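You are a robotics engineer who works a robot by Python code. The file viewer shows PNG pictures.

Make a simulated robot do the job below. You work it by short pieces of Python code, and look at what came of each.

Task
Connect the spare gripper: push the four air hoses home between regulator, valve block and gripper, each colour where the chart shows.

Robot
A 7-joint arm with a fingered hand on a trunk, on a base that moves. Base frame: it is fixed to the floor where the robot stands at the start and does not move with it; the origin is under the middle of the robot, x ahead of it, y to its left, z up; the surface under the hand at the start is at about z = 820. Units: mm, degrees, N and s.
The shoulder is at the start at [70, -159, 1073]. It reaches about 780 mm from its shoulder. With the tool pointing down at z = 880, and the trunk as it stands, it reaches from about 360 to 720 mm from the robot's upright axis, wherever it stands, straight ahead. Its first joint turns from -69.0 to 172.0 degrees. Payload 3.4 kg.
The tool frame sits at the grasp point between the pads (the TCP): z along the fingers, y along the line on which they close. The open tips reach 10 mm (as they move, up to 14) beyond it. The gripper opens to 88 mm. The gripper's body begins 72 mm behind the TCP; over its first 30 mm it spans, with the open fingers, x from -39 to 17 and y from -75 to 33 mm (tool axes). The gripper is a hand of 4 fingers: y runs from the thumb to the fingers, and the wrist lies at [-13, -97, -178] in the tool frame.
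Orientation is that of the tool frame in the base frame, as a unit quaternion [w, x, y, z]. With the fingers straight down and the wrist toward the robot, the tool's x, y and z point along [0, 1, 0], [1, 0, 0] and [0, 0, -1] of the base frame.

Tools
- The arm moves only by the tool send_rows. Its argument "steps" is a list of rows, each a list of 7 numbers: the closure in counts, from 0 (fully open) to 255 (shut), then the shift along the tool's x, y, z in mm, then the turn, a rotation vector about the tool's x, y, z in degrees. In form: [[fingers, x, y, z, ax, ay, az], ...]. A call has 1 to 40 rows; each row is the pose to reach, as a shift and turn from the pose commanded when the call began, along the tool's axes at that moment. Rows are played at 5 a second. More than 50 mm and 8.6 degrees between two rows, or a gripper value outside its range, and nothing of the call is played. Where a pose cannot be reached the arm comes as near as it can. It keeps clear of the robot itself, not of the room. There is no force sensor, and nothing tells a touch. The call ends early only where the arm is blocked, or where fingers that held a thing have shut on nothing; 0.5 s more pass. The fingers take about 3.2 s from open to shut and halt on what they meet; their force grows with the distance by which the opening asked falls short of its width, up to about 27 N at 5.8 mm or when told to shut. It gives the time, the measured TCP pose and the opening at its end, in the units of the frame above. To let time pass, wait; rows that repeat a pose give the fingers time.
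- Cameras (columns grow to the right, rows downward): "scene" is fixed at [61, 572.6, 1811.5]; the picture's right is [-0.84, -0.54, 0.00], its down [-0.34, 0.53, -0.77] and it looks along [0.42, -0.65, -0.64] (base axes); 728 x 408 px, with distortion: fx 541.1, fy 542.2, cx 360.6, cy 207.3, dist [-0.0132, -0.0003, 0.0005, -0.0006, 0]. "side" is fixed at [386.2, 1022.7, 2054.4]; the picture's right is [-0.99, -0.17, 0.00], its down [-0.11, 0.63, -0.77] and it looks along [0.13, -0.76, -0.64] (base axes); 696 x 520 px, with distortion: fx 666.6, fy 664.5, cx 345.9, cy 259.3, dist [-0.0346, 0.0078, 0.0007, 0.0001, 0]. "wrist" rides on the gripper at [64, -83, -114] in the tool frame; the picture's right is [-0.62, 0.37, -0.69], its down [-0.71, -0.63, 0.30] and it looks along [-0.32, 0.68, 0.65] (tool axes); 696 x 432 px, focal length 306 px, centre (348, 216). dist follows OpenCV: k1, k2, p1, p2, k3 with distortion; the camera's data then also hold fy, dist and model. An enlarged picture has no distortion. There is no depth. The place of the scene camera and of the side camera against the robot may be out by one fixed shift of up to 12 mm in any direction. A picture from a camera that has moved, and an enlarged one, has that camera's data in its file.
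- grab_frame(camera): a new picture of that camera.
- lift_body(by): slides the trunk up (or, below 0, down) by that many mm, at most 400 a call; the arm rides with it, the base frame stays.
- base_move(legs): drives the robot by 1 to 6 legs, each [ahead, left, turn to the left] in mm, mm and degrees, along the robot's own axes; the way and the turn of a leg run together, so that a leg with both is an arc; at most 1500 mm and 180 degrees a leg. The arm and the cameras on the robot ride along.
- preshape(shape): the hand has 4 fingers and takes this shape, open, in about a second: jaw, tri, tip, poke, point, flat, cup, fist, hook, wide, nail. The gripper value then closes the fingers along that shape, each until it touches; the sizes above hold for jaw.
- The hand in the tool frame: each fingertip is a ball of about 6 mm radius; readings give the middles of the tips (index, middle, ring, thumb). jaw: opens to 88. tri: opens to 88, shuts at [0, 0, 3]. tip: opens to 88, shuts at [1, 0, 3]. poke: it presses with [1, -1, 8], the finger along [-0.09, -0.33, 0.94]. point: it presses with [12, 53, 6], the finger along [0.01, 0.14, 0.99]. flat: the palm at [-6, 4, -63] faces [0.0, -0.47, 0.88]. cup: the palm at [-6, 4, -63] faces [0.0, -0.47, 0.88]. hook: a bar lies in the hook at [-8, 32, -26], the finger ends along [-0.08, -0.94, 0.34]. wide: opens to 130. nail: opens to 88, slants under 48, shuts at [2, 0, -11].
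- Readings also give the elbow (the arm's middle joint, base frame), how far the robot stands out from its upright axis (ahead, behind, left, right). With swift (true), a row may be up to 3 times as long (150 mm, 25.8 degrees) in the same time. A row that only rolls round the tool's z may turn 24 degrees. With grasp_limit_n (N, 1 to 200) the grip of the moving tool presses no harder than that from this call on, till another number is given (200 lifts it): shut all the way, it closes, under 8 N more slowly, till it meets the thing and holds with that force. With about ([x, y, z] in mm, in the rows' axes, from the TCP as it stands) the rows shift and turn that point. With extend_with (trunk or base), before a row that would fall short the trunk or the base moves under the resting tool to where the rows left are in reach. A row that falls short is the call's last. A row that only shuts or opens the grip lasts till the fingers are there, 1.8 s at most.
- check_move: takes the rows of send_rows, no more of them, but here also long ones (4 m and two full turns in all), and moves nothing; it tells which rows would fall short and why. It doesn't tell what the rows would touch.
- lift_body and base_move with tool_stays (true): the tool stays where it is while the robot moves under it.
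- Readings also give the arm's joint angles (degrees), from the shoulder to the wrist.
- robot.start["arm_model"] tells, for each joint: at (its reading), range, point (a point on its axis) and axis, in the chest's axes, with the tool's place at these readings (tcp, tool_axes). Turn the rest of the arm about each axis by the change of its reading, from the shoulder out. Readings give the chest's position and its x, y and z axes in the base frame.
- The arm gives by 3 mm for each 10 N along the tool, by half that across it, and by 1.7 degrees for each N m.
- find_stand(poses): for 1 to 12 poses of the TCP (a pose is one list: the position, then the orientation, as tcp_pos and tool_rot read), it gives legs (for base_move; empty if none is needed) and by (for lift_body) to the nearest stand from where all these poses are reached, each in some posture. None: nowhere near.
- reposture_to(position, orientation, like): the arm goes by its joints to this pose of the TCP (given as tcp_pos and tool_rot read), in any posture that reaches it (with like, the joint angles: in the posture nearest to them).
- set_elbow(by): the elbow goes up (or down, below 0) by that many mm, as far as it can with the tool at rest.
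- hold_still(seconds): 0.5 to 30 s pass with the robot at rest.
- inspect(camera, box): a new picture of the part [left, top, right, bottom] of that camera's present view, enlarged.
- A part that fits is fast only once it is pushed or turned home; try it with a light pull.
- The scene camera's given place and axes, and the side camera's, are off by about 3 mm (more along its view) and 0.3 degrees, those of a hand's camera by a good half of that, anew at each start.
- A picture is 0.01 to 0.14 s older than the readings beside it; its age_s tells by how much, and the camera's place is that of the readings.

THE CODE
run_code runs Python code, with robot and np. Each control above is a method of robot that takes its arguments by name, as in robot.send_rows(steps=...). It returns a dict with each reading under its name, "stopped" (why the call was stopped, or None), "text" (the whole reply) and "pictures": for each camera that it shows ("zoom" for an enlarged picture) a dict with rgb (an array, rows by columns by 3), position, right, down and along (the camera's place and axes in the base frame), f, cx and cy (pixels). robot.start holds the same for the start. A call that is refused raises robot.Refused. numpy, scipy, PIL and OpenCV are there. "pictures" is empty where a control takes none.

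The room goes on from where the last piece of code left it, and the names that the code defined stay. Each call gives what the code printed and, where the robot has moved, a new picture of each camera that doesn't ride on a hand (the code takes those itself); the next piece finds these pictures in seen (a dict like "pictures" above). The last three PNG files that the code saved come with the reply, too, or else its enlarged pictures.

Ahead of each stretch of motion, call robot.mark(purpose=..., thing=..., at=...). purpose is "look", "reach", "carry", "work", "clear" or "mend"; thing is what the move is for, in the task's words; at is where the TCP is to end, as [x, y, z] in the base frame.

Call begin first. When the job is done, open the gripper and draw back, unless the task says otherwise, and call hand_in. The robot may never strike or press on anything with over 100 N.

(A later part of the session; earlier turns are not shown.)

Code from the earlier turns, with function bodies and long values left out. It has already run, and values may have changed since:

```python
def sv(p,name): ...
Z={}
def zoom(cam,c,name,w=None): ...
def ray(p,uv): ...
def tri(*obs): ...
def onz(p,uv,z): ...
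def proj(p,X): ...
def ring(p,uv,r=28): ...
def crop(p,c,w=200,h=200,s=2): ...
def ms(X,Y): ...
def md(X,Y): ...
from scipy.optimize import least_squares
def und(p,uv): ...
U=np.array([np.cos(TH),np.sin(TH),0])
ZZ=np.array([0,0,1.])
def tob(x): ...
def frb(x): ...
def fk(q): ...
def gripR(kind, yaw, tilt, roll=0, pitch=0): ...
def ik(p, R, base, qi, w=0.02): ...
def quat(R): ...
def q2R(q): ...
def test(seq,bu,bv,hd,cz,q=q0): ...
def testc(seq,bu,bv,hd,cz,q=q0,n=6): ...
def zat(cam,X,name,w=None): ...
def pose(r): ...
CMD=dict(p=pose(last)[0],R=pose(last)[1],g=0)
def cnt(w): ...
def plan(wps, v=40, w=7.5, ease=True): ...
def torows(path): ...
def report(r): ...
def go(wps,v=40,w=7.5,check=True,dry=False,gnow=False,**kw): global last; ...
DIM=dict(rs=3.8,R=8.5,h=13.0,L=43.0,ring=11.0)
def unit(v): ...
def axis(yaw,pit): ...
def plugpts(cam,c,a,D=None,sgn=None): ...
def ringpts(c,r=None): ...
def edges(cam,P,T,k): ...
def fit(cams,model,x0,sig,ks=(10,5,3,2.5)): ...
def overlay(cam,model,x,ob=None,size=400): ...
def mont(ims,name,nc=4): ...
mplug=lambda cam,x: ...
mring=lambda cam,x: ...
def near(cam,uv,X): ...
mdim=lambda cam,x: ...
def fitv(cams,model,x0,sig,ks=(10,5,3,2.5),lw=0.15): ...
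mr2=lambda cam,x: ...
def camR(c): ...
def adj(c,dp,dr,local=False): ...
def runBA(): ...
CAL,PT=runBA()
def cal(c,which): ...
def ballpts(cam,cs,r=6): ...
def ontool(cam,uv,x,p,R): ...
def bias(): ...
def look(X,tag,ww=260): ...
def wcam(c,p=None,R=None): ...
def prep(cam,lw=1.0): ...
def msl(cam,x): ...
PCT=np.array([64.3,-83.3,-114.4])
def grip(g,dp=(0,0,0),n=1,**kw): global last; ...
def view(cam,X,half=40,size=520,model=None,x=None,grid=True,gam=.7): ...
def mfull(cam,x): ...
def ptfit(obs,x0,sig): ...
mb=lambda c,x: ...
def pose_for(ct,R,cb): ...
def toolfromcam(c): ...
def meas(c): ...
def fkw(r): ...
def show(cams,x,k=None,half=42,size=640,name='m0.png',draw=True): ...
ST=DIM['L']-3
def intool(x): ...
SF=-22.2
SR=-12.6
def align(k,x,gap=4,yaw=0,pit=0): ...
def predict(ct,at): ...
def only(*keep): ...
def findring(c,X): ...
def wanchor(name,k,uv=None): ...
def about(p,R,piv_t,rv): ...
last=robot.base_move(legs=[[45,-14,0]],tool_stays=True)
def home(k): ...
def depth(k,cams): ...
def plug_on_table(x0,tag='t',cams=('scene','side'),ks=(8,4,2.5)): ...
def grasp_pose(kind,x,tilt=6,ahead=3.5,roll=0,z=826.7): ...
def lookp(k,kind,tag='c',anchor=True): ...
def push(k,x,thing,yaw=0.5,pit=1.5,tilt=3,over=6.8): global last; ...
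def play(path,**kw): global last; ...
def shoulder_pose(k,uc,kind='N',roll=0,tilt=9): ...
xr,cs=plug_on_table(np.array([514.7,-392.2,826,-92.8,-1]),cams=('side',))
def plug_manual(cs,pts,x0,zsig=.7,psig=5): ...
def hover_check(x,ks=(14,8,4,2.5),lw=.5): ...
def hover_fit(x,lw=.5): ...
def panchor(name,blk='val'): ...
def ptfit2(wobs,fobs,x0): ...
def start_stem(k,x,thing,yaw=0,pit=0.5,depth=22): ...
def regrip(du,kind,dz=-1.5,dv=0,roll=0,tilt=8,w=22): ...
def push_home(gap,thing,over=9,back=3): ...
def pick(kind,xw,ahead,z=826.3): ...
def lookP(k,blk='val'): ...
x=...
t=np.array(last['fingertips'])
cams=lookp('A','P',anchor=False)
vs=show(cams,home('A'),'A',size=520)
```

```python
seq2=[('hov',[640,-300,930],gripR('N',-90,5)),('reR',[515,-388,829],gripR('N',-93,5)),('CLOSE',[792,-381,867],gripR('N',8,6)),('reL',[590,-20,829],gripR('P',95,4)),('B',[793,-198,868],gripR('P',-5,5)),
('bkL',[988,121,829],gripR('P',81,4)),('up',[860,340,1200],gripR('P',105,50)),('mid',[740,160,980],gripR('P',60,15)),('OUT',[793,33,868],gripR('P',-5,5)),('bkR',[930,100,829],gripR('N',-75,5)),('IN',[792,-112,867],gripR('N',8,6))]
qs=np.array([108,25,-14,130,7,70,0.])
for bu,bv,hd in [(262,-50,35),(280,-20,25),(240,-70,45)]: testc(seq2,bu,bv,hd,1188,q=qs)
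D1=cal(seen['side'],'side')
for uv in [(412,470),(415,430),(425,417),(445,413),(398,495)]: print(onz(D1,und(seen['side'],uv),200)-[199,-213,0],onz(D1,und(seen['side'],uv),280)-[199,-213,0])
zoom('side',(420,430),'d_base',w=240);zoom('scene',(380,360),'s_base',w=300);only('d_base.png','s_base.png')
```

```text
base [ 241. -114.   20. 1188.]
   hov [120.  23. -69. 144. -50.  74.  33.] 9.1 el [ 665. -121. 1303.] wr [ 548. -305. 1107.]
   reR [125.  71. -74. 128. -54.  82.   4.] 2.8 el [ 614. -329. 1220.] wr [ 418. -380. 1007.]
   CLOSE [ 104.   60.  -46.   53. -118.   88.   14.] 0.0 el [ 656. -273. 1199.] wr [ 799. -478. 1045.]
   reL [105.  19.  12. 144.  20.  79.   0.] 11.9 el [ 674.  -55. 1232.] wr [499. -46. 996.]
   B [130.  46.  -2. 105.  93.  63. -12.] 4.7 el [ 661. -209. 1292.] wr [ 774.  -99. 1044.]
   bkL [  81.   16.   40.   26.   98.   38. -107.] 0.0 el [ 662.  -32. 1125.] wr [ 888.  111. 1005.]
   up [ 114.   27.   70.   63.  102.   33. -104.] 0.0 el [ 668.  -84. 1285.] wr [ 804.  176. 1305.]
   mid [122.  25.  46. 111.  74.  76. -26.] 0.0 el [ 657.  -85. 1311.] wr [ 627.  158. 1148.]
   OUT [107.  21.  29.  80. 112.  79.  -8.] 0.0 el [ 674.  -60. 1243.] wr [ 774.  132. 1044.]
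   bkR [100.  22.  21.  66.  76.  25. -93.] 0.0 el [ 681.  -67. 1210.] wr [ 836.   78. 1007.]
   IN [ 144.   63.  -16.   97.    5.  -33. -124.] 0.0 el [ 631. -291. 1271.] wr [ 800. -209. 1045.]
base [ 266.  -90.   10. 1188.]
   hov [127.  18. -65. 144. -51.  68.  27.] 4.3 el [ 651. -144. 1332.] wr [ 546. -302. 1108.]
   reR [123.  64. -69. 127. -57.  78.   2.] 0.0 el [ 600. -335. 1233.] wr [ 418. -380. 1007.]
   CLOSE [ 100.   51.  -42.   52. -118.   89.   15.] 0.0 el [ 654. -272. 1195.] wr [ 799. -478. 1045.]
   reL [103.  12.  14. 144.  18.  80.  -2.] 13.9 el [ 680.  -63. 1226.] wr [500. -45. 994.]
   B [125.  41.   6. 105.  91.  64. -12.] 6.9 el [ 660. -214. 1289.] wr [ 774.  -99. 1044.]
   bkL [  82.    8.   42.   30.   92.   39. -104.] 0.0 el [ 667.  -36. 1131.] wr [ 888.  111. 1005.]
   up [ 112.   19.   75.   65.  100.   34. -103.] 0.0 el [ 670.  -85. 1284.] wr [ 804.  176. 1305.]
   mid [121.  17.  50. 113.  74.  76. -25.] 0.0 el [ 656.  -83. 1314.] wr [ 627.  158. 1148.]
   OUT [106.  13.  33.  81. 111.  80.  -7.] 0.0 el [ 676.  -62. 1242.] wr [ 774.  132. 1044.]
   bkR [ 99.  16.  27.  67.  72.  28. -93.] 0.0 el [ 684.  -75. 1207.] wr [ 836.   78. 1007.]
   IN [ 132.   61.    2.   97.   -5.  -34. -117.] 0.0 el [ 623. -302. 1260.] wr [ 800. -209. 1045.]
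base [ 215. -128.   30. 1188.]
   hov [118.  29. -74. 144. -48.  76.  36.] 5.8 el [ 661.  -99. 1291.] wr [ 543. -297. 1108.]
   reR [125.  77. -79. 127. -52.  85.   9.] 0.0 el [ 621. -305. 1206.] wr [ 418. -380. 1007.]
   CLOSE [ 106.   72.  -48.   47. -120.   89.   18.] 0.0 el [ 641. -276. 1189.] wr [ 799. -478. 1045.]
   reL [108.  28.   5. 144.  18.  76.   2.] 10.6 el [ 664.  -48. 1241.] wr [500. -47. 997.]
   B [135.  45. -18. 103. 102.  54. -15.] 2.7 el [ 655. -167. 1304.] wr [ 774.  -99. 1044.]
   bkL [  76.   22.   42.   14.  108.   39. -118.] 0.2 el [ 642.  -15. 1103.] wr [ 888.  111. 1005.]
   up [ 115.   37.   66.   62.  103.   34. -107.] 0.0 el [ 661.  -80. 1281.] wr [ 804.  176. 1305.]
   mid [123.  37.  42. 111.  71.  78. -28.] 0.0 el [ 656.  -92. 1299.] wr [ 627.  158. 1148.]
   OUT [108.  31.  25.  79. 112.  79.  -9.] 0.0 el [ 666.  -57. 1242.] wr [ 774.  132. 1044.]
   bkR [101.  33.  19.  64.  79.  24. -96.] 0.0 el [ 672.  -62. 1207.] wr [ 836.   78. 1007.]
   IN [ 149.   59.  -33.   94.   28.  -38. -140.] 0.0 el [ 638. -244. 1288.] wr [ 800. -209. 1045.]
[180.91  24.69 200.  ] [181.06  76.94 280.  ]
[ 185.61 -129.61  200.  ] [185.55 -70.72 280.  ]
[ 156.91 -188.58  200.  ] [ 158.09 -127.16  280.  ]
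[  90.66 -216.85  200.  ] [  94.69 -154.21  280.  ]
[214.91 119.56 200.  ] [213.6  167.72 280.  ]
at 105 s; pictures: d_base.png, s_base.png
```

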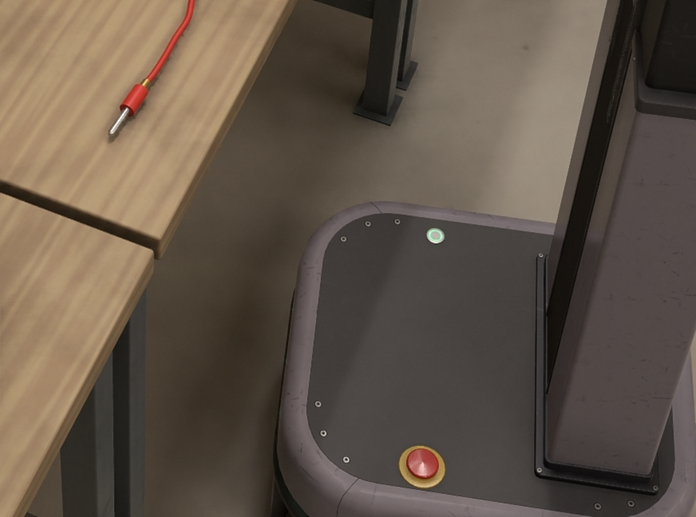

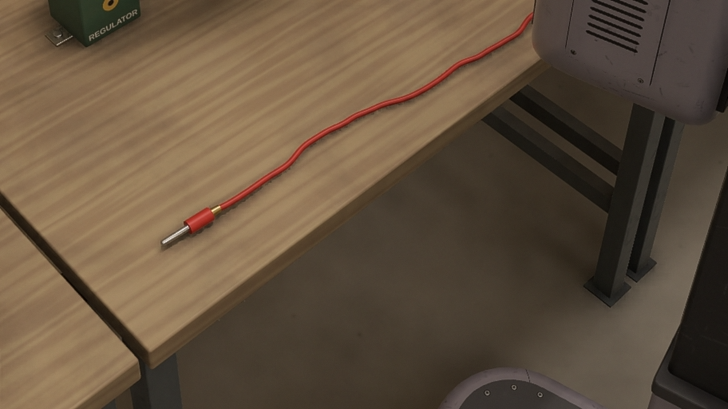

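```python
robot.mark(purpose='clear',thing='blue hose at VALVE A',at=frb([700,-200,960]).tolist())
grip(cnt(24))
go([(CMD['p']+ZZ*28-U*2,CMD['R'],cnt(24),16),(frb([700,-200,960]),gripR('P',25,6),cnt(30))],w=8.2)
pg,Rg=grasp_pose('N',xr,tilt=5,roll=1,ahead=3,z=826.3)
robot.mark(purpose='reach',thing='red hose, gripper end',at=pg.tolist())
last=robot.base_move(legs=[[-6,85,0]]);print(last['text'])
def resync():
    c=robot.grab_frame(camera='wrist')['pictures']['wrist'];p,R=meas(c);CMD.update(p=p,R=R)
resync()
def basenow(): return [last['chest position'][0],last['chest position'][1],last['robot x, y, heading'][2],last['chest position'][2]]
qt,e,_=ik(pg+ZZ*75,Rg,basenow(),np.array([120,40,-45,135,-35,75,0.]));print(qt,e)
def sweep(qa,qb):
    for s in np.linspace(0,1,9):
        q=qa+(qb-qa)*s;a,R,pts=fk(q);C=np.array(last['chest axes']).T;c=np.array(last['chest position'])
        print(s,'tcp',tob(c+C@a).round(0),'cam',tob(c+C@(a+R@PCT)).round(0),'wr',tob(c+C@pts[5]).round(0),'el',tob(c+C@pts[3]).round(0))
sweep(np.array(last['joint angles']),qt)
go([(frb([620,-330,930]),gripR('N',-100,0),cnt(30)),(pg+ZZ*25,Rg,cnt(30)),(pg,Rg,cnt(30)),(frb([795,-380,867]),gripR('N',8,6),255)],dry=True);
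```

```text
t 105.9 stopped None tcp(b) [ 780.67 -157.71  867.  ] err(b) [-0.46  0.75 -0.91] rot err(b) [-0.    0.    0.03] w 24.9 
 tips [[6.0, 19.2, 3.5], [-7.4, 18.4, 3.1], [-20.2, -5.8, -47.2], [-0.2, -18.9, 2.4]] q [85.6, 22.6, 68.5, 78.8, -106.1, -100.6, 168.1] el [ 633. -306. 1157.] chest z 1189.2
t 107.6 stopped None tcp(b) [ 700.8  -200.71  959.  ] err(b) [ 0.8  -0.71 -1.  ] rot err(b) [ 0.07 -0.09 -0.13] w 29.7 
 tips [[7.9, 21.1, 4.5], [-6.7, 21.5, 2.3], [-21.3, -6.0, -46.0], [-0.1, -21.1, 2.3]] q [105.1, 42.4, 62.9, 122.2, -108.2, -102.5, 160.0] el [ 611. -400. 1235.] chest z 1188.6
t: 109.1
tcp_pos: [621.6, -283.0, 959.6]
tool_rot: [-0.005, 0.995, 0.09, 0.052]
grip_width: 29.7
shape: tri
fingertips: [[7.9, 21.1, 4.5], [-6.7, 21.5, 2.3], [-21.3, -6.0, -46.0], [-0.1, -21.1, 2.3]]
joint angles: [105.1, 42.2, 62.9, 122.0, -108.0, -102.6, 160.1]
elbow: [484.5, -452.5, 1233.7]
trunk travel left (down, up): [-812.0, 28.0]
robot x, y, heading: [191.3, -126.3, 0.0]
stands out: [479.0, 253.0, 249.0, 399.0]
chest position: [193.8, -127.0, 1188.7]
chest axes: [[1.0, 0.0012, -0.0005], [-0.0012, 1.0, 0.0001], [0.0005, -0.0001, 1.0]]
[123.58  24.86 -58.6  144.   -49.86  73.31  14.37] 7.619969600527403
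0.0 tcp [ 672. -117.  960.] cam [ 684.  -19. 1080.] wr [ 603.  -42. 1135.] el [ 582. -317. 1235.]
0.125 tcp [ 597. -116.  882.] cam [628. -19. 999.] wr [ 586.  -65. 1078.] el [ 584. -311. 1239.]
0.25 tcp [ 517. -130.  837.] cam [569. -41. 954.] wr [ 566. -104. 1033.] el [ 585. -306. 1244.]
0.375 tcp [ 455. -148.  820.] cam [525. -77. 939.] wr [ 545. -153. 1002.] el [ 584. -303. 1251.]
0.5 tcp [ 421. -167.  817.] cam [ 499. -120.  943.] wr [ 522. -207.  988.] el [ 583. -301. 1260.]
0.625 tcp [ 419. -193.  817.] cam [ 482. -170.  957.] wr [ 499. -263.  990.] el [ 581. -299. 1270.]
0.75 tcp [ 443. -238.  823.] cam [ 468. -220.  975.] wr [ 474. -315. 1008.] el [ 577. -297. 1282.]
0.875 tcp [ 481. -307.  845.] cam [ 451. -269.  993.] wr [ 447. -358. 1039.] el [ 572. -294. 1296.]
1.0 tcp [ 517. -393.  901.] cam [ 436. -318. 1010.] wr [ 418. -390. 1078.] el [ 566. -291. 1312.]
26 would fall short: row 6, 7, 8, 9, 10, 11, 12, 13, 21, 22, 23, 24, 25, 26 (row 6: joint 4 at its end (1 is at the shoulder); short by 30.0 mm and 8.0 degrees; another posture of the arm reaches the last pose; with extend_with the robot looks for a place from which the rows are in reach)
fingertips at the last pose, as now bent (base frame): [[668.0, -546.0, 862.0], [683.0, -548.0, 865.0], [689.0, -576.0, 915.0], [671.0, -589.0, 865.0]]
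at 109 s; pictures: scene, side
```

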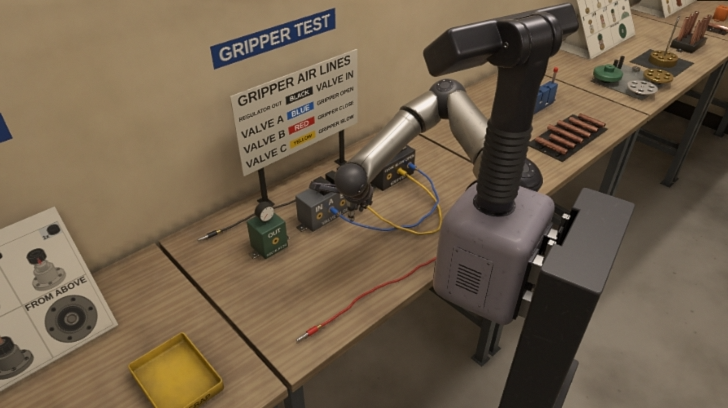

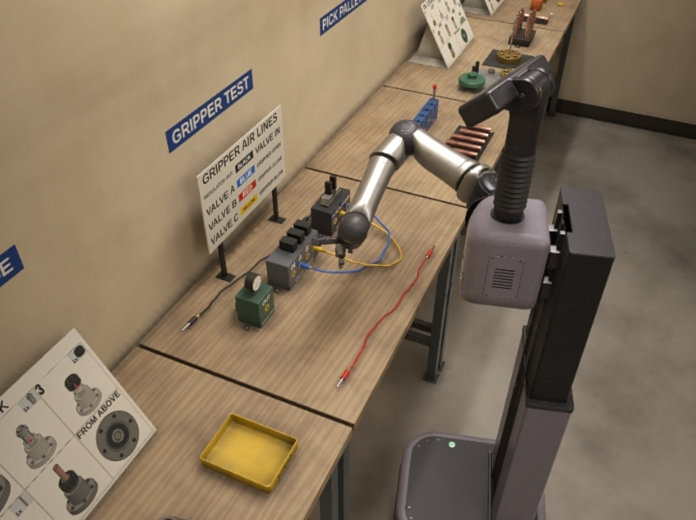

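```python
qa=np.array(last['joint angles'])
for pos,Rm,qi in [([680,-370,935],gripR('N',-80,5),[125,20,-30,120,-70,50,40]),([650,-390,950],gripR('N',-75,5),[130,35,-30,125,-80,55,40]),([700,-380,950],gripR('N',-85,5),[130,35,-10,115,-100,35,70])]:
    qt,e,_=ik(frb(pos),Rm,basenow(),np.array(qi,float),w=.1);print(pos,qt,e);sweep(qa,qt)
```

```text
[680, -370, 935] [133.19  11.33 -46.98 123.68 -60.49  46.33  35.27] 0.009034456245795082
0.0 tcp [ 672. -117.  960.] cam [ 684.  -19. 1080.] wr [ 603.  -42. 1135.] el [ 582. -317. 1235.]
0.125 tcp [ 626. -112.  897.] cam [ 649.  -13. 1014.] wr [ 597.  -55. 1089.] el [ 585. -303. 1246.]
0.25 tcp [ 583. -125.  853.] cam [615. -27. 970.] wr [ 593.  -82. 1051.] el [ 587. -290. 1258.]
0.375 tcp [ 552. -147.  827.] cam [591. -57. 947.] wr [ 593. -121. 1024.] el [ 586. -279. 1272.]
0.5 tcp [ 541. -176.  815.] cam [580. -97. 943.] wr [ 594. -170. 1011.] el [ 584. -268. 1287.]
0.625 tcp [ 553. -212.  815.] cam [ 580. -145.  953.] wr [ 597. -224. 1013.] el [ 579. -258. 1304.]
0.75 tcp [ 585. -256.  830.] cam [ 583. -199.  975.] wr [ 598. -281. 1031.] el [ 572. -248. 1322.]
0.875 tcp [ 631. -309.  867.] cam [ 586. -255. 1006.] wr [ 595. -335. 1065.] el [ 562. -239. 1341.]
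1.0 tcp [ 680. -369.  935.] cam [ 585. -311. 1043.] wr [ 584. -384. 1113.] el [ 549. -228. 1360.]
[650, -390, 950] [139.38  16.16 -53.15 125.62 -70.9   48.58  30.88] 0.011642895121566481
0.0 tcp [ 672. -117.  960.] cam [ 684.  -19. 1080.] wr [ 603.  -42. 1135.] el [ 582. -317. 1235.]
0.125 tcp [ 632. -116.  899.] cam [ 651.  -16. 1016.] wr [ 598.  -59. 1090.] el [ 584. -306. 1248.]
0.25 tcp [ 593. -133.  856.] cam [619. -35. 973.] wr [ 596.  -91. 1054.] el [ 583. -297. 1263.]
0.375 tcp [ 565. -160.  831.] cam [595. -69. 953.] wr [ 596. -135. 1029.] el [ 581. -289. 1279.]
0.5 tcp [ 553. -194.  821.] cam [ 581. -114.  952.] wr [ 597. -188. 1019.] el [ 576. -282. 1296.]
0.625 tcp [ 559. -232.  825.] cam [ 575. -167.  966.] wr [ 596. -246. 1024.] el [ 569. -276. 1315.]
0.75 tcp [ 583. -278.  845.] cam [ 570. -224.  990.] wr [ 591. -306. 1046.] el [ 559. -271. 1335.]
0.875 tcp [ 616. -330.  884.] cam [ 563. -282. 1022.] wr [ 579. -362. 1081.] el [ 546. -265. 1356.]
1.0 tcp [ 650. -389.  950.] cam [ 551. -340. 1058.] wr [ 556. -412. 1128.] el [ 530. -259. 1377.]
[700, -380, 950] [138.39  13.66 -45.2  120.43 -62.47  37.1   39.84] 0.047674292559543925
0.0 tcp [ 672. -117.  960.] cam [ 684.  -19. 1080.] wr [ 603.  -42. 1135.] el [ 582. -317. 1235.]
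0.125 tcp [ 634. -115.  903.] cam [ 655.  -15. 1020.] wr [ 601.  -55. 1094.] el [ 584. -304. 1248.]
0.25 tcp [ 599. -129.  862.] cam [629. -30. 978.] wr [ 601.  -82. 1060.] el [ 585. -293. 1263.]
0.375 tcp [ 577. -152.  838.] cam [611. -59. 957.] wr [ 605. -120. 1036.] el [ 582. -283. 1279.]
0.5 tcp [ 571. -183.  826.] cam [605. -98. 952.] wr [ 611. -168. 1025.] el [ 578. -274. 1296.]
0.625 tcp [ 585. -219.  828.] cam [ 606. -146.  963.] wr [ 616. -221. 1028.] el [ 571. -266. 1315.]
0.75 tcp [ 616. -264.  845.] cam [ 611. -199.  986.] wr [ 619. -278. 1047.] el [ 562. -258. 1335.]
0.875 tcp [ 658. -318.  883.] cam [ 613. -255. 1019.] wr [ 616. -334. 1081.] el [ 550. -251. 1355.]
1.0 tcp [ 700. -379.  950.] cam [ 611. -313. 1058.] wr [ 604. -385. 1128.] el [ 534. -243. 1376.]
at 109 s; pictures: none, as the robot has not moved
```

```python
for pos,Rm,qi in [([690,-200,955],gripR('N',-100,3),[120,45,35,130,70,70,-30]),([690,-260,960],gripR('N',-95,5),[130,55,20,130,70,50,-40]),([690,-330,960],gripR('N',-95,5),[135,60,10,125,70,50,-60])]:
    qt,e,_=ik(frb(pos),Rm,basenow(),np.array(qi,float),w=.1);print(pos,qt,e);sweep(qa,qt)
```

```text
[690, -200, 955] [147.64  49.88   9.61 134.5   49.85  54.52 -68.5 ] 0.036888898650672304
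0.0 tcp [ 672. -117.  960.] cam [ 684.  -19. 1080.] wr [ 603.  -42. 1135.] el [ 582. -317. 1235.]
0.125 tcp [591. -88. 932.] cam [ 634.   -2. 1054.] wr [ 604.  -57. 1132.] el [ 576. -324. 1251.]
0.25 tcp [527. -49. 944.] cam [ 593.    9. 1073.] wr [ 604.  -73. 1131.] el [ 568. -331. 1266.]
0.375 tcp [504.  -4. 976.] cam [ 579.    5. 1112.] wr [ 605.  -91. 1130.] el [ 559. -339. 1280.]
0.5 tcp [ 528.   31. 1006.] cam [ 582.  -13. 1144.] wr [ 605. -110. 1129.] el [ 548. -347. 1293.]
0.625 tcp [ 588.   39. 1018.] cam [ 590.  -32. 1155.] wr [ 604. -129. 1130.] el [ 537. -355. 1305.]
0.75 tcp [ 659.    2. 1006.] cam [ 603.  -48. 1143.] wr [ 602. -148. 1131.] el [ 525. -364. 1315.]
0.875 tcp [703. -85. 979.] cam [ 619.  -72. 1109.] wr [ 599. -167. 1132.] el [ 512. -373. 1323.]
1.0 tcp [ 690. -199.  955.] cam [ 620. -116. 1066.] wr [ 594. -186. 1133.] el [ 498. -382. 1330.]
[690, -260, 960] [159.98  39.84 -12.83 134.33  40.86  35.06 -65.63] 0.03793239660751754
0.0 tcp [ 672. -117.  960.] cam [ 684.  -19. 1080.] wr [ 603.  -42. 1135.] el [ 582. -317. 1235.]
0.125 tcp [ 596. -105.  930.] cam [ 635.   -8. 1045.] wr [ 603.  -57. 1127.] el [ 576. -319. 1257.]
0.25 tcp [533. -87. 932.] cam [ 592.   -6. 1051.] wr [ 604.  -77. 1122.] el [ 568. -322. 1279.]
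0.375 tcp [502. -60. 949.] cam [ 574.  -14. 1080.] wr [ 607. -100. 1119.] el [ 557. -327. 1299.]
0.5 tcp [513. -34. 966.] cam [ 575.  -33. 1108.] wr [ 608. -127. 1119.] el [ 544. -332. 1318.]
0.625 tcp [561. -27. 972.] cam [ 583.  -59. 1123.] wr [ 609. -156. 1121.] el [ 528. -339. 1336.]
0.75 tcp [628. -60. 968.] cam [ 593.  -87. 1118.] wr [ 607. -186. 1126.] el [ 510. -346. 1352.]
0.875 tcp [ 683. -142.  961.] cam [ 608. -123. 1096.] wr [ 602. -217. 1132.] el [ 490. -354. 1366.]
1.0 tcp [ 690. -259.  960.] cam [ 614. -178. 1068.] wr [ 594. -248. 1138.] el [ 468. -362. 1378.]
[690, -330, 960] [168.57  42.35 -28.95 130.1   33.87  24.81 -69.68] 0.05833921786186533
0.0 tcp [ 672. -117.  960.] cam [ 684.  -19. 1080.] wr [ 603.  -42. 1135.] el [ 582. -317. 1235.]
0.125 tcp [ 603. -120.  930.] cam [ 642.  -18. 1041.] wr [ 608.  -63. 1124.] el [ 575. -321. 1260.]
0.25 tcp [ 547. -115.  928.] cam [ 604.  -26. 1041.] wr [ 614.  -90. 1117.] el [ 564. -327. 1284.]
0.375 tcp [ 521. -100.  940.] cam [ 589.  -41. 1066.] wr [ 620. -123. 1115.] el [ 550. -334. 1306.]
0.5 tcp [532. -84. 952.] cam [ 591.  -67. 1094.] wr [ 624. -159. 1116.] el [ 533. -343. 1326.]
0.625 tcp [577. -86. 958.] cam [ 598. -102. 1111.] wr [ 625. -199. 1120.] el [ 513. -352. 1344.]
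0.75 tcp [ 640. -126.  959.] cam [ 606. -141. 1110.] wr [ 621. -239. 1126.] el [ 490. -363. 1358.]
0.875 tcp [ 689. -212.  958.] cam [ 615. -187. 1093.] wr [ 610. -280. 1133.] el [ 465. -374. 1370.]
1.0 tcp [ 690. -329.  960.] cam [ 614. -248. 1068.] wr [ 594. -318. 1138.] el [ 438. -385. 1378.]
at 109 s; pictures: none, as the robot has not moved
```

```python
pos=frb([690,-255,950]);Rm=gripR('N',-96,5)
qt,e,_=ik(pos,Rm,basenow(),np.array([152,38,-8,134,38,42,-55.]),w=.1);print(qt,e);sweep(qa,qt)
b=tob([193.8,-127,0]);testc([('m',[600,-350,880],Rg),('h',tob(pg+ZZ*22),Rg),('g',tob(pg),Rg),('CLOSE',[792,-381,867],gripR('N',8,6))],b[0],b[1],14.52,1188.7,q=qt)
robot.mark(purpose='reach',thing='red hose, gripper end',at=pg.tolist())
last=robot.reposture_to(position=pos.tolist(),orientation=[float(v) for v in quat(Rm)],like=qt.tolist());CMD.update(p=pos,R=Rm);report(last)
wp=[(frb([600,-350,885]),Rg,cnt(30)),(pg+ZZ*22,Rg,cnt(30),30)]
go(wp+[(pg,Rg,cnt(30)),(frb([795,-380,867]),gripR('N',8,6),255)],dry=True);
```

```text
[155.55  36.19 -11.5  134.03  37.03  34.84 -57.35] 0.009482876265561255
0.0 tcp [ 672. -117.  960.] cam [ 684.  -19. 1080.] wr [ 603.  -42. 1135.] el [ 582. -317. 1235.]
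0.125 tcp [ 596. -104.  928.] cam [ 635.   -7. 1043.] wr [ 601.  -55. 1125.] el [ 578. -317. 1256.]
0.25 tcp [531. -86. 927.] cam [ 591.   -4. 1045.] wr [ 602.  -73. 1117.] el [ 571. -318. 1276.]
0.375 tcp [498. -60. 941.] cam [ 571.   -9. 1069.] wr [ 603.  -95. 1112.] el [ 562. -320. 1296.]
0.5 tcp [506. -34. 955.] cam [ 572.  -26. 1095.] wr [ 605. -120. 1110.] el [ 551. -323. 1315.]
0.625 tcp [550. -27. 958.] cam [ 580.  -51. 1109.] wr [ 605. -148. 1110.] el [ 537. -327. 1333.]
0.75 tcp [615. -57. 952.] cam [ 591.  -79. 1104.] wr [ 605. -179. 1114.] el [ 521. -332. 1351.]
0.875 tcp [ 674. -136.  946.] cam [ 606. -116. 1084.] wr [ 601. -210. 1120.] el [ 503. -337. 1366.]
1.0 tcp [ 690. -254.  950.] cam [ 615. -172. 1058.] wr [ 594. -242. 1128.] el [ 483. -343. 1380.]
base [ 194. -127.    0. 1189.]
   m [128.  19. -40. 139. -31.  56.  12.] 0.0 el [ 565. -258. 1330.] wr [ 500. -342. 1056.]
   h [118.  35. -47. 139. -40.  73.   4.] 0.0 el [ 566. -329. 1274.] wr [ 415. -381. 1028.]
   g [118.  42. -44. 136. -39.  70.  -2.] 0.0 el [ 552. -359. 1264.] wr [ 415. -381. 1006.]
   CLOSE [  89.   33.  -35.   35. -111.   89.   32.] 0.0 el [ 586. -315. 1164.] wr [ 799. -478. 1045.]
t 113.2 stopped None tcp(b) [ 689.3  -254.82  949.7 ] err(b) [-0.7   0.18 -0.3 ] rot err(b) [-0.2   0.16  0.22] w 29.8 
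 tips [[7.9, 21.1, 4.5], [-6.7, 21.5, 2.3], [-21.3, -6.0, -46.0], [-0.1, -21.1, 2.3]] q [155.0, 33.8, -11.6, 134.3, 36.2, 34.0, -54.7] el [ 485. -334. 1386.] chest z 1189.4
22 every row is in reach
fingertips at the last pose, as now bent (base frame): [[669.0, -545.0, 862.0], [684.0, -547.0, 865.0], [690.0, -575.0, 915.0], [672.0, -588.0, 865.0]]
at 113 s; pictures: scene, side
```

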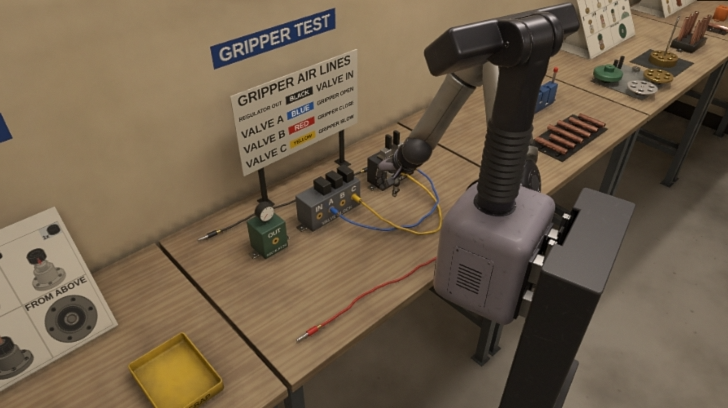

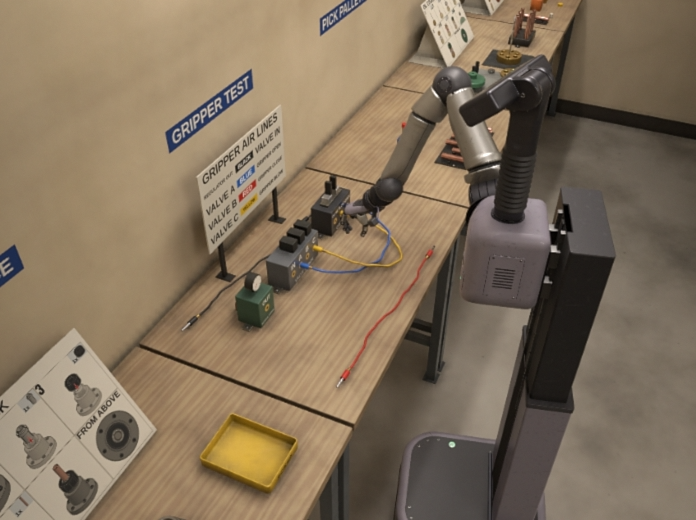

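```python
go(wp,v=30)
cams=look(frb(xr[:3])+[0,0,8],'a',ww=200);xw=hover_fit(xr)
```

```text
t 116.4 stopped None tcp(b) [ 515.01 -387.14  852.7 ] err(b) [0.16 1.62 1.41] rot err(b) [0.13 0.16 0.01] w 29.8 
 tips [[7.9, 21.1, 4.5], [-6.7, 21.5, 2.3], [-21.3, -6.0, -46.0], [-0.1, -21.1, 2.3]] q [148.0, 50.9, -59.2, 140.3, -41.2, 55.6, -18.2] el [ 477. -413. 1314.] chest z 1189.2
wrist [ 515.82 -394.29  824.27  -93.24   -1.02] (31, 32) diff [ 1.07 -2.26 -1.73 -0.35 -0.01]
at 116 s; pictures: scene, side, m0.png
```

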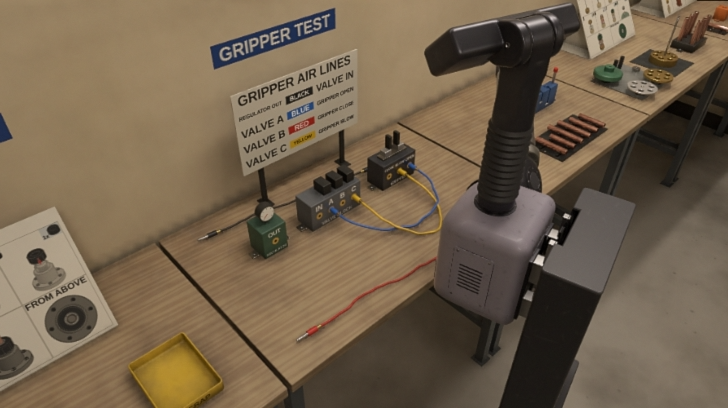

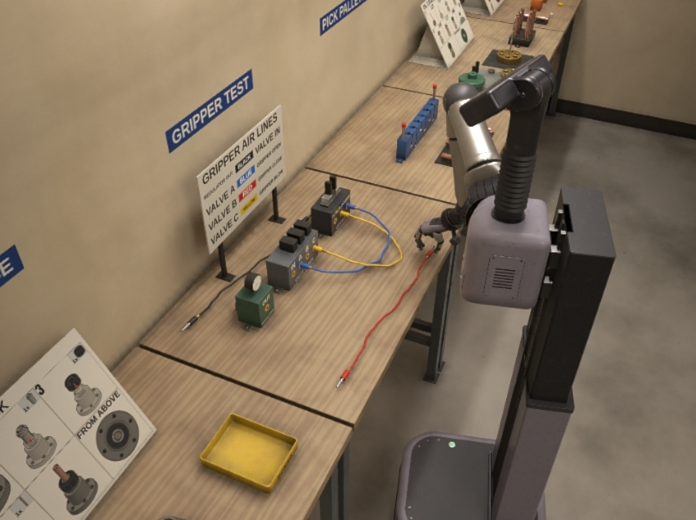

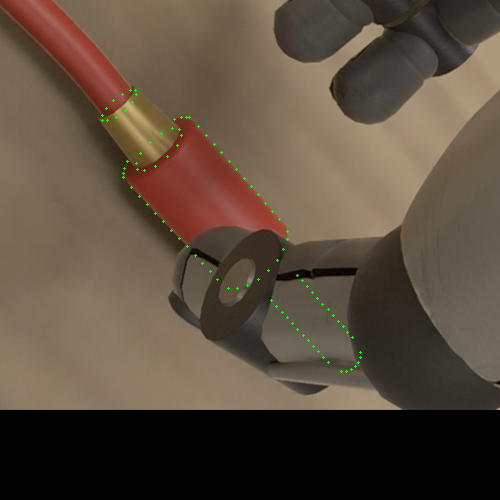

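```python
pick('N',xw,2.5,z=xw[2]+0.5)
ct=np.array([-5.5,-0.5,5]);at=unit([-.99,-.10,.06])
Ri=gripR('N',6,5,0);pi_=PT['CLOSE']-U*9-Ri@(ct+at*DIM['L'])
robot.mark(purpose='carry',thing='red hose to GRIPPER CLOSE',at=pi_.tolist())
r=go([(CMD['p']+ZZ*14,CMD['R'],255,8),(frb([565,-380,872]),gripR('N',-65,5),255,22),(frb([665,-374,880]),gripR('N',-25,5),255,24),(pi_,Ri,255,22)],w=8)
cams=lookp('CLOSE','N');x=predict(ct,at);print(x);vs=show(cams,x,'CLOSE',size=600,draw=False);only('m0.png')
```

```text
t 117.7 stopped None tcp(b) [ 517.51 -392.38  830.2 ] err(b) [ 1.58 -0.86  2.45] rot err(b) [ 0.08 -0.11 -0.1 ] w 30.6 
 tips [[7.8, 21.4, 2.7], [-6.7, 21.5, 2.3], [-21.3, -6.0, -46.0], [-0.1, -21.1, 2.3]] q [145.3, 56.4, -56.2, 136.2, -39.9, 55.7, -20.7] el [ 475. -427. 1290.] chest z 1191.0
t 119.7 stopped None tcp(b) [ 515.39 -391.38  830.1 ] err(b) [-0.53  0.14  2.35] rot err(b) [0.22 0.08 0.05] w 8.2 
 tips [[6.7, 6.9, 2.7], [-7.8, 6.6, 2.7], [-20.0, -5.0, -50.8], [-0.1, -13.0, 2.0]] q [145.3, 56.3, -56.1, 136.3, -39.8, 55.5, -20.7] el [ 477. -425. 1297.] chest z 1190.9
t 124.2 stopped None tcp(b) [ 754.01 -380.61  867.9 ] err(b) [-0.54  1.08  0.78] rot err(b) [-0.12  0.15  0.13] w 8.4 
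 tips [[6.4, 7.6, 3.8], [-7.8, 6.6, 2.7], [-21.3, -4.2, -54.6], [-1.1, -14.0, 2.0]] q [106.3, 37.4, -24.9, 57.4, -131.9, 75.7, 27.3] el [ 579. -328. 1225.] chest z 1188.5
cam err [0.58 1.33 1.22] fk err [0.29 1.26 1.37] chest [193.9, -129.3, 1188.5]
ring CLOSE offset(b) [-2.52  0.24 -0.83] (29, 30)
[ 760.49 -381.57  862.62    0.24    1.52]
at 124 s; pictures: scene, side, m0.png
```

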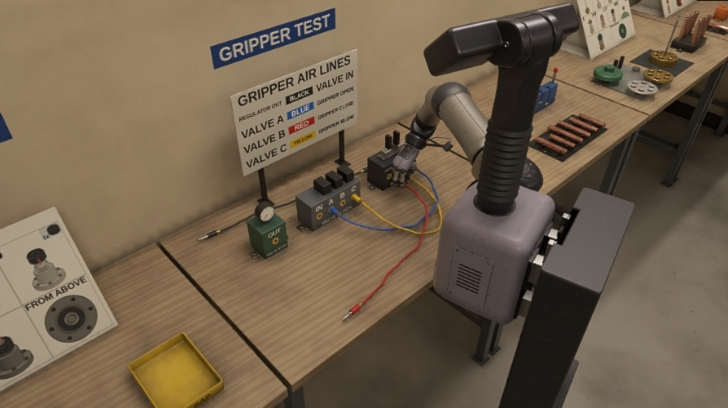

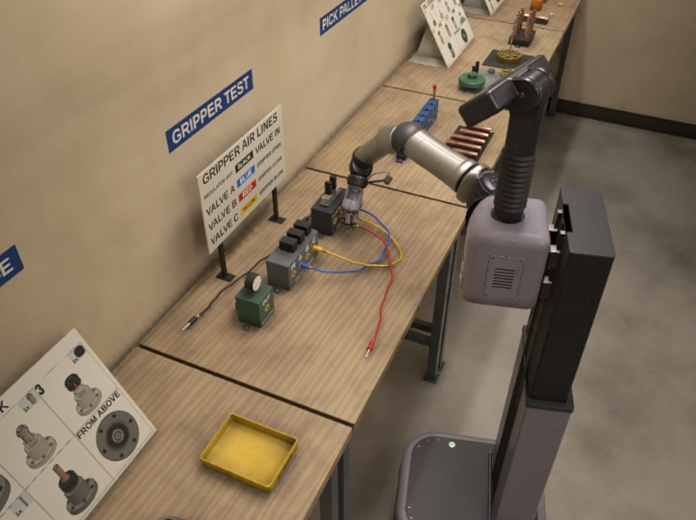

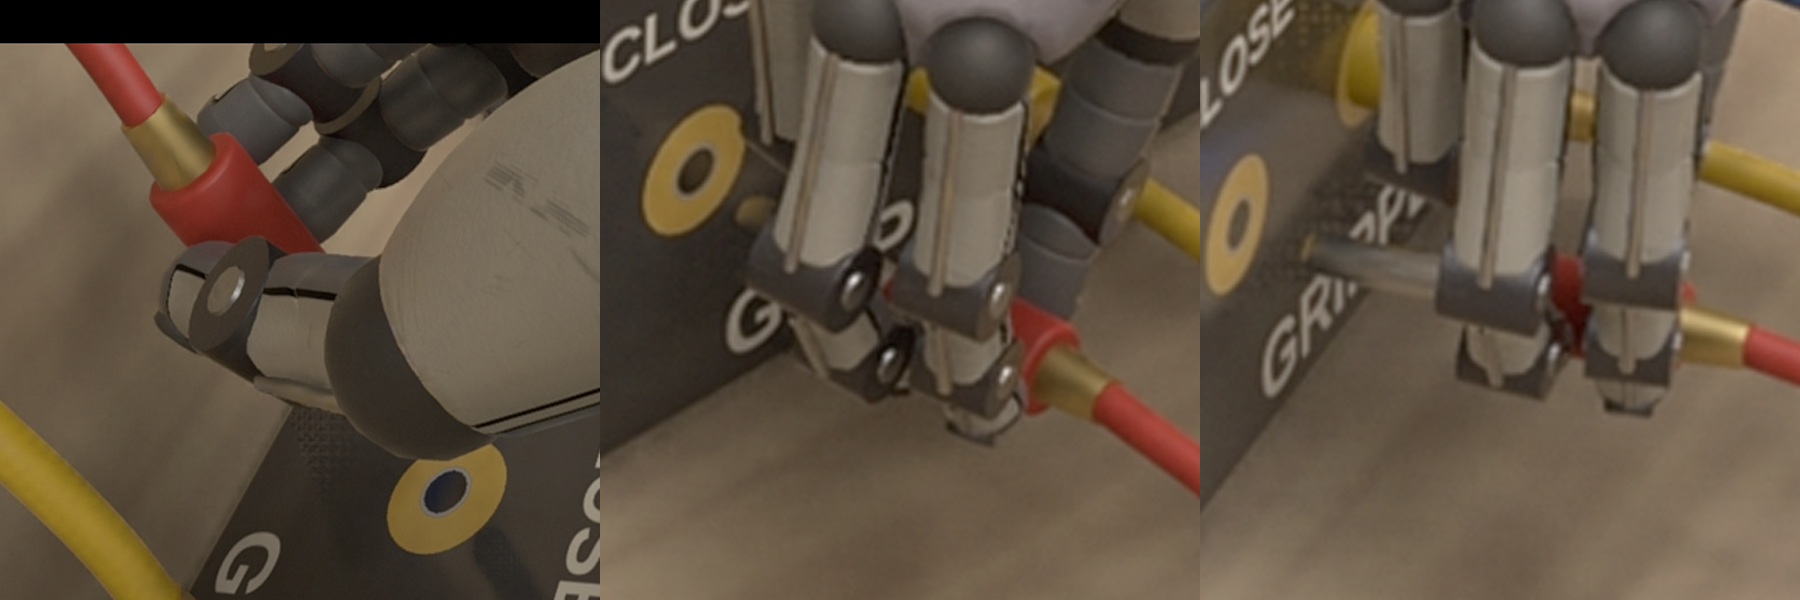

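```python
def ptfit3(obs,sil,x0):
    def f(x):
        c0=frb(x[:3]);a=axis(x[3],x[4]);r=[(proj(c,c0+a*s)-uv)*np.linalg.norm(c0-c['position'])/c['f']/.35 for c,s,uv in obs]
        for c,rad,uv in sil:
            o,d=ray(c,uv);r.append([(abs((c0-o)@unit(np.cross(d,a)))-rad)/.15])
        return np.concatenate(r)
    s=least_squares(f,x0);print(s.x,'sd',np.sqrt(np.diag(np.linalg.inv(s.jac.T@s.jac))),'res',s.fun);return s.x
ob=[(vs[0],SF,(147,113)),(vs[0],SR,(186,166)),(vs[1],ST,(156,214)),(vs[1],SR,(452,367)),(vs[1],SF,(504,399)),(vs[2],ST,(121,253)),(vs[2],SF,(546,346))]
x1=ptfit3(ob,[],x);intool(x1)
x=ptfit3(ob,[(vs[0],7,(234,141)),(vs[0],7,(321,249)),(vs[0],7,(153,208)),(vs[0],7,(187,246))],x1)
ct,at=intool(x);_=show(cams,x,'CLOSE',size=600);only('m0.png')
```

```text
[ 758.43 -382.98  864.14    4.87    0.55] sd [0.18 0.22 0.23 0.56 0.49] res [-0.42  0.61  1.98  0.36 -0.    0.23 -0.34  1.43  0.59  0.12  0.67 -0.2   0.28 -0.42]
tool c [-3.45 -1.69  3.3 ] a [-1.   -0.02  0.08] tip(b) [ 801.87 -379.28  864.56]
[ 758.63 -383.28  863.77    4.03   -0.07] sd [0.15 0.11 0.13 0.35 0.34] res [-0.34  1.04  1.64  1.12  1.18  0.76 -0.54  1.6   0.15  0.23  1.11  0.11 -0.22 -0.2  -2.08 -1.53 -1.06 -1.95]
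tool c [-3.58 -2.    3.68] a [-1.   -0.03  0.09] tip(b) [ 802.12 -380.22  863.72]
at 124 s; pictures: m0.png
```

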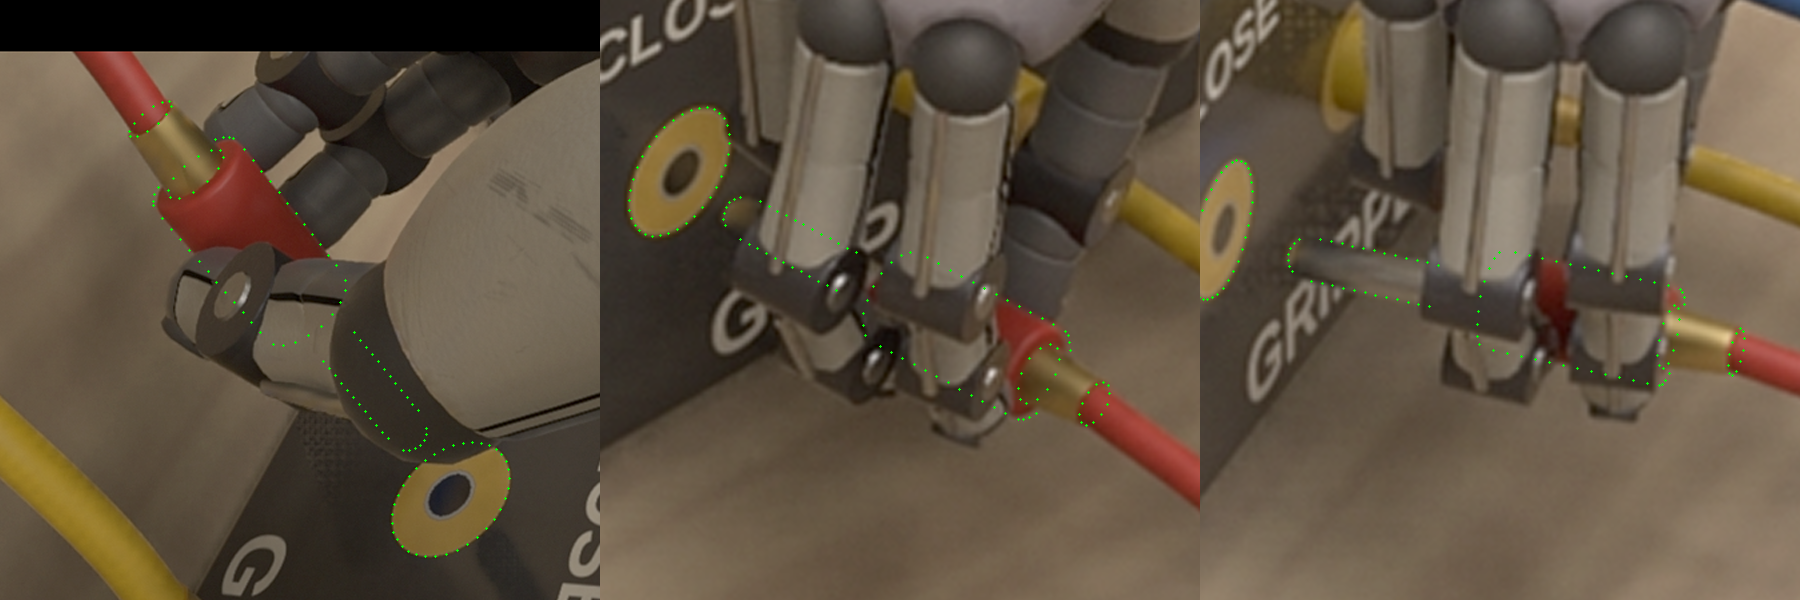

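```python
start_stem('CLOSE',x,'push red hose into GRIPPER CLOSE',yaw=0.5,pit=1.5,depth=21.5)
cams=lookp('CLOSE','N',anchor=False);vs=show(cams,home('CLOSE')-[11.5,0,0,0,0],'CLOSE',size=520);only('m0.png')
```

```text
t 126.7 stopped None tcp(b) [ 781.3  -380.67  866.1 ] err(b) [-5.62 -0.74  0.21] rot err(b) [0.32 0.5  0.22] w 7.5 
 tips [[8.2, 8.9, 2.5], [-5.8, 8.3, 3.9], [-21.3, -4.2, -54.6], [1.9, -12.3, 0.7]] q [99.6, 37.9, -21.9, 46.9, -128.6, 77.6, 33.2] el [ 581. -329. 1197.] chest z 1190.8
cam err [-6.58 -0.24 -0.02] fk err [-6.53 -0.55  2.39] chest [190.2, -128.2, 1190.8]
at 127 s; pictures: scene, side, m0.png
```

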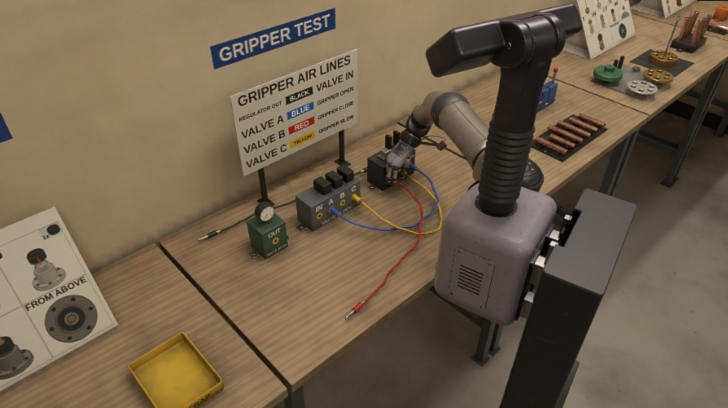

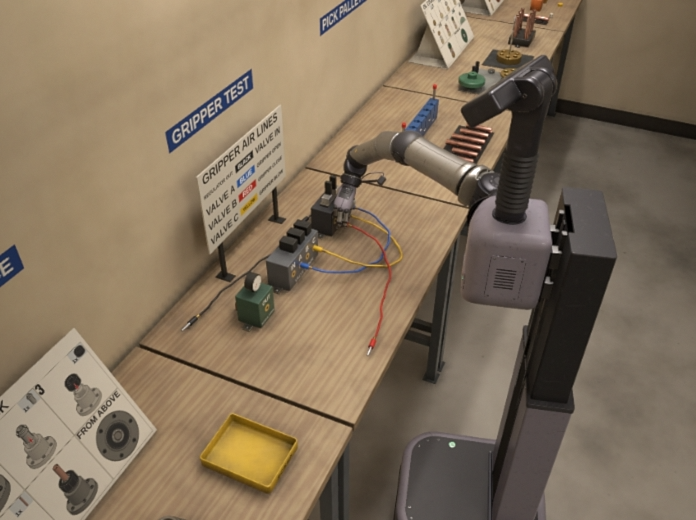

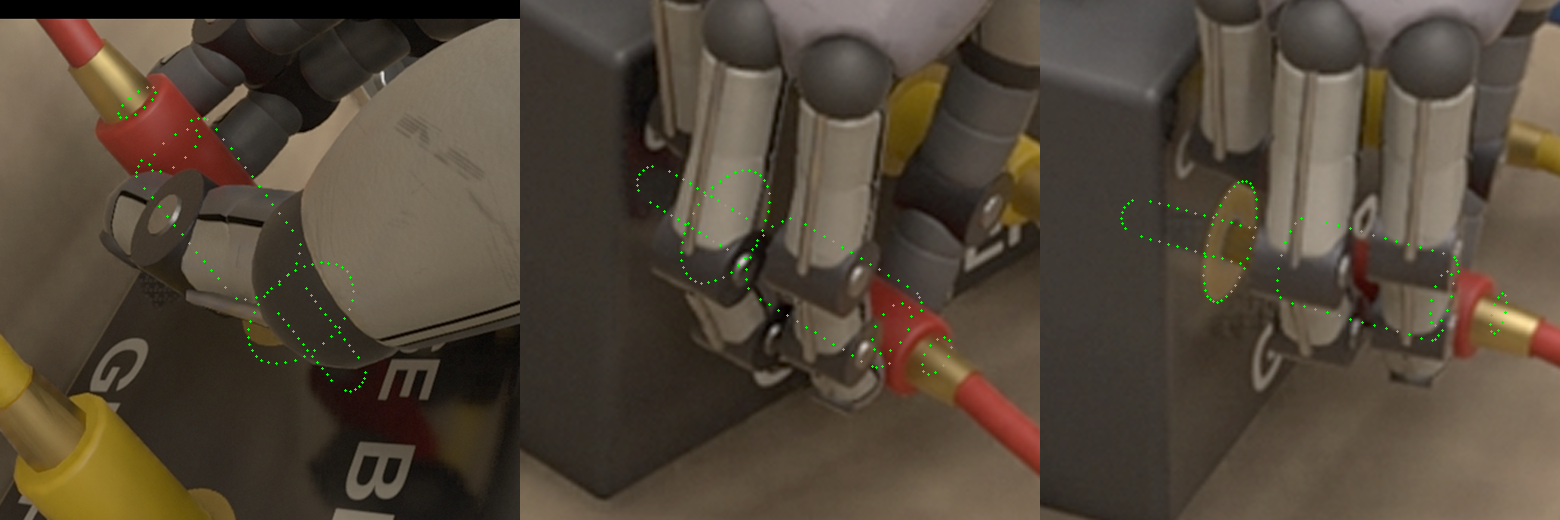

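```python
def inhole(k,obs):
    b=tob(PT[k])
    def mk(y): a=tob(axis(y[1],y[2]));return np.r_[b-a*(y[0]+13),y[1],y[2]]
    def f(y):
        x=mk(y);return np.concatenate([(proj(c,frb(x[:3])+axis(x[3],x[4])*s)-uv)*np.linalg.norm(PT[k]-c['position'])/c['f']/.3 for c,s,uv in obs]+[y[1:]/2.5])
    s=least_squares(f,[12,0,0]);print('gap,yaw,pitch',s.x,s.fun*.3);return mk(s.x)
xx=inhole('CLOSE',[(vs[1],SF,(445,388)),(vs[2],SF,(495,334)),(vs[1],SR,(403,359)),(vs[2],SR,(438,317))])
p,R=meas(Z['w_c']);print(tob(p),tob(CMD['p']))
xw_=ptfit3([(vs[0],SF,(89,55)),(vs[0],SR,(126,103))],[(vs[0],7,(165,78)),(vs[0],7,(250,178)),(vs[0],7,(99,143)),(vs[0],7,(133,177))],xx);print(R.T@(frb(xw_[:3])-p))
for t in ([-28,22,-32],[-28,15,-32],[-28,0,-40]): print('ring',tob(p+R@np.array(t)))
_=show(cams,xx,'CLOSE',size=600);only('m0.png')
```

```text
gap,yaw,pitch [18.65  0.39  3.03] [ 0.09 -0.33 -0.09  0.28 -0.15 -0.3   0.29  0.29  0.05  0.36]
[ 780.82 -380.43  865.98] [ 786.92 -379.94  865.89]
[ 779.56 -378.14  858.65    2.03    1.95] sd [0.99 1.04 1.33 5.46 6.87] res [-0.89  1.23 -0.   -0.47 -0.37 -0.06  1.2  -1.08]
[1.92 2.31 7.18]
ring [ 804.23 -357.42  900.83]
ring [ 804.57 -364.41  900.81]
ring [ 804.44 -379.47  908.7 ]
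at 127 s; pictures: m0.png
```

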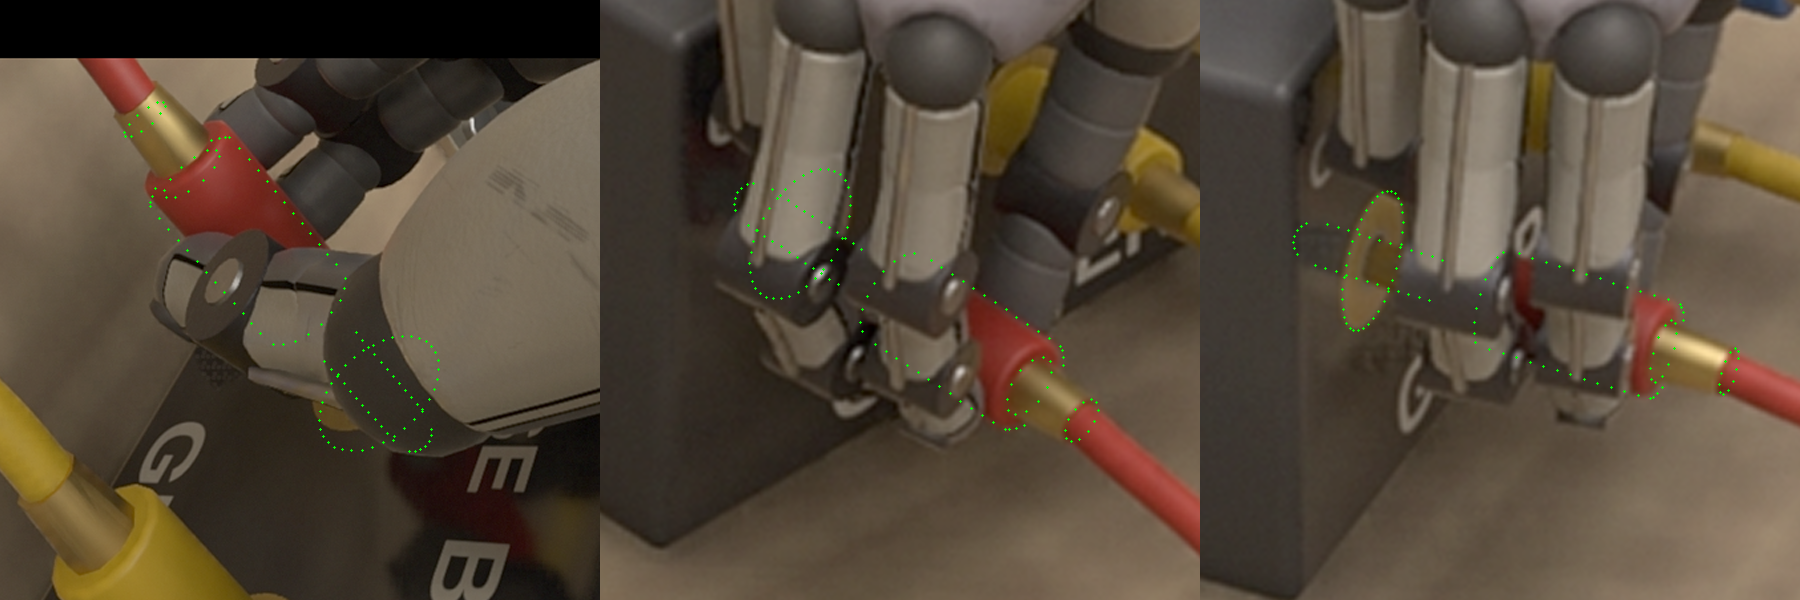

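```python
p2,R2=about(CMD['p']+ZZ*2.0-U*0.5,CMD['R'],ct,[0,1,0])
play([(CMD['p']+ZZ*1.2-U*2.5,R2,255),(p2-U*1.5,R2,255),(p2,R2,255)])
cams=lookp('CLOSE','N',anchor=False);vs=show(cams,home('CLOSE')-[11.5,0,0,0,0],'CLOSE',size=520);only('m0.png')
```

```text
t 127.8 stopped None tcp(b) [ 783.96 -380.19  867.6 ] err(b) [-2.52 -0.25 -0.36] rot err(b) [-0.12  0.13  0.1 ] w 6.6 
 tips [[7.9, 8.5, 3.1], [-6.9, 8.5, 3.7], [-21.3, -4.2, -54.6], [1.1, -13.1, 3.3]] q [99.8, 37.6, -22.3, 46.5, -128.7, 78.1, 34.1] el [ 583. -328. 1200.] chest z 1189.0
cam err [-2.6  -0.19  0.08] fk err [-2.58 -0.06  1.  ] chest [192.7, -129.1, 1189.0]
at 128 s; pictures: scene, side, m0.png
```

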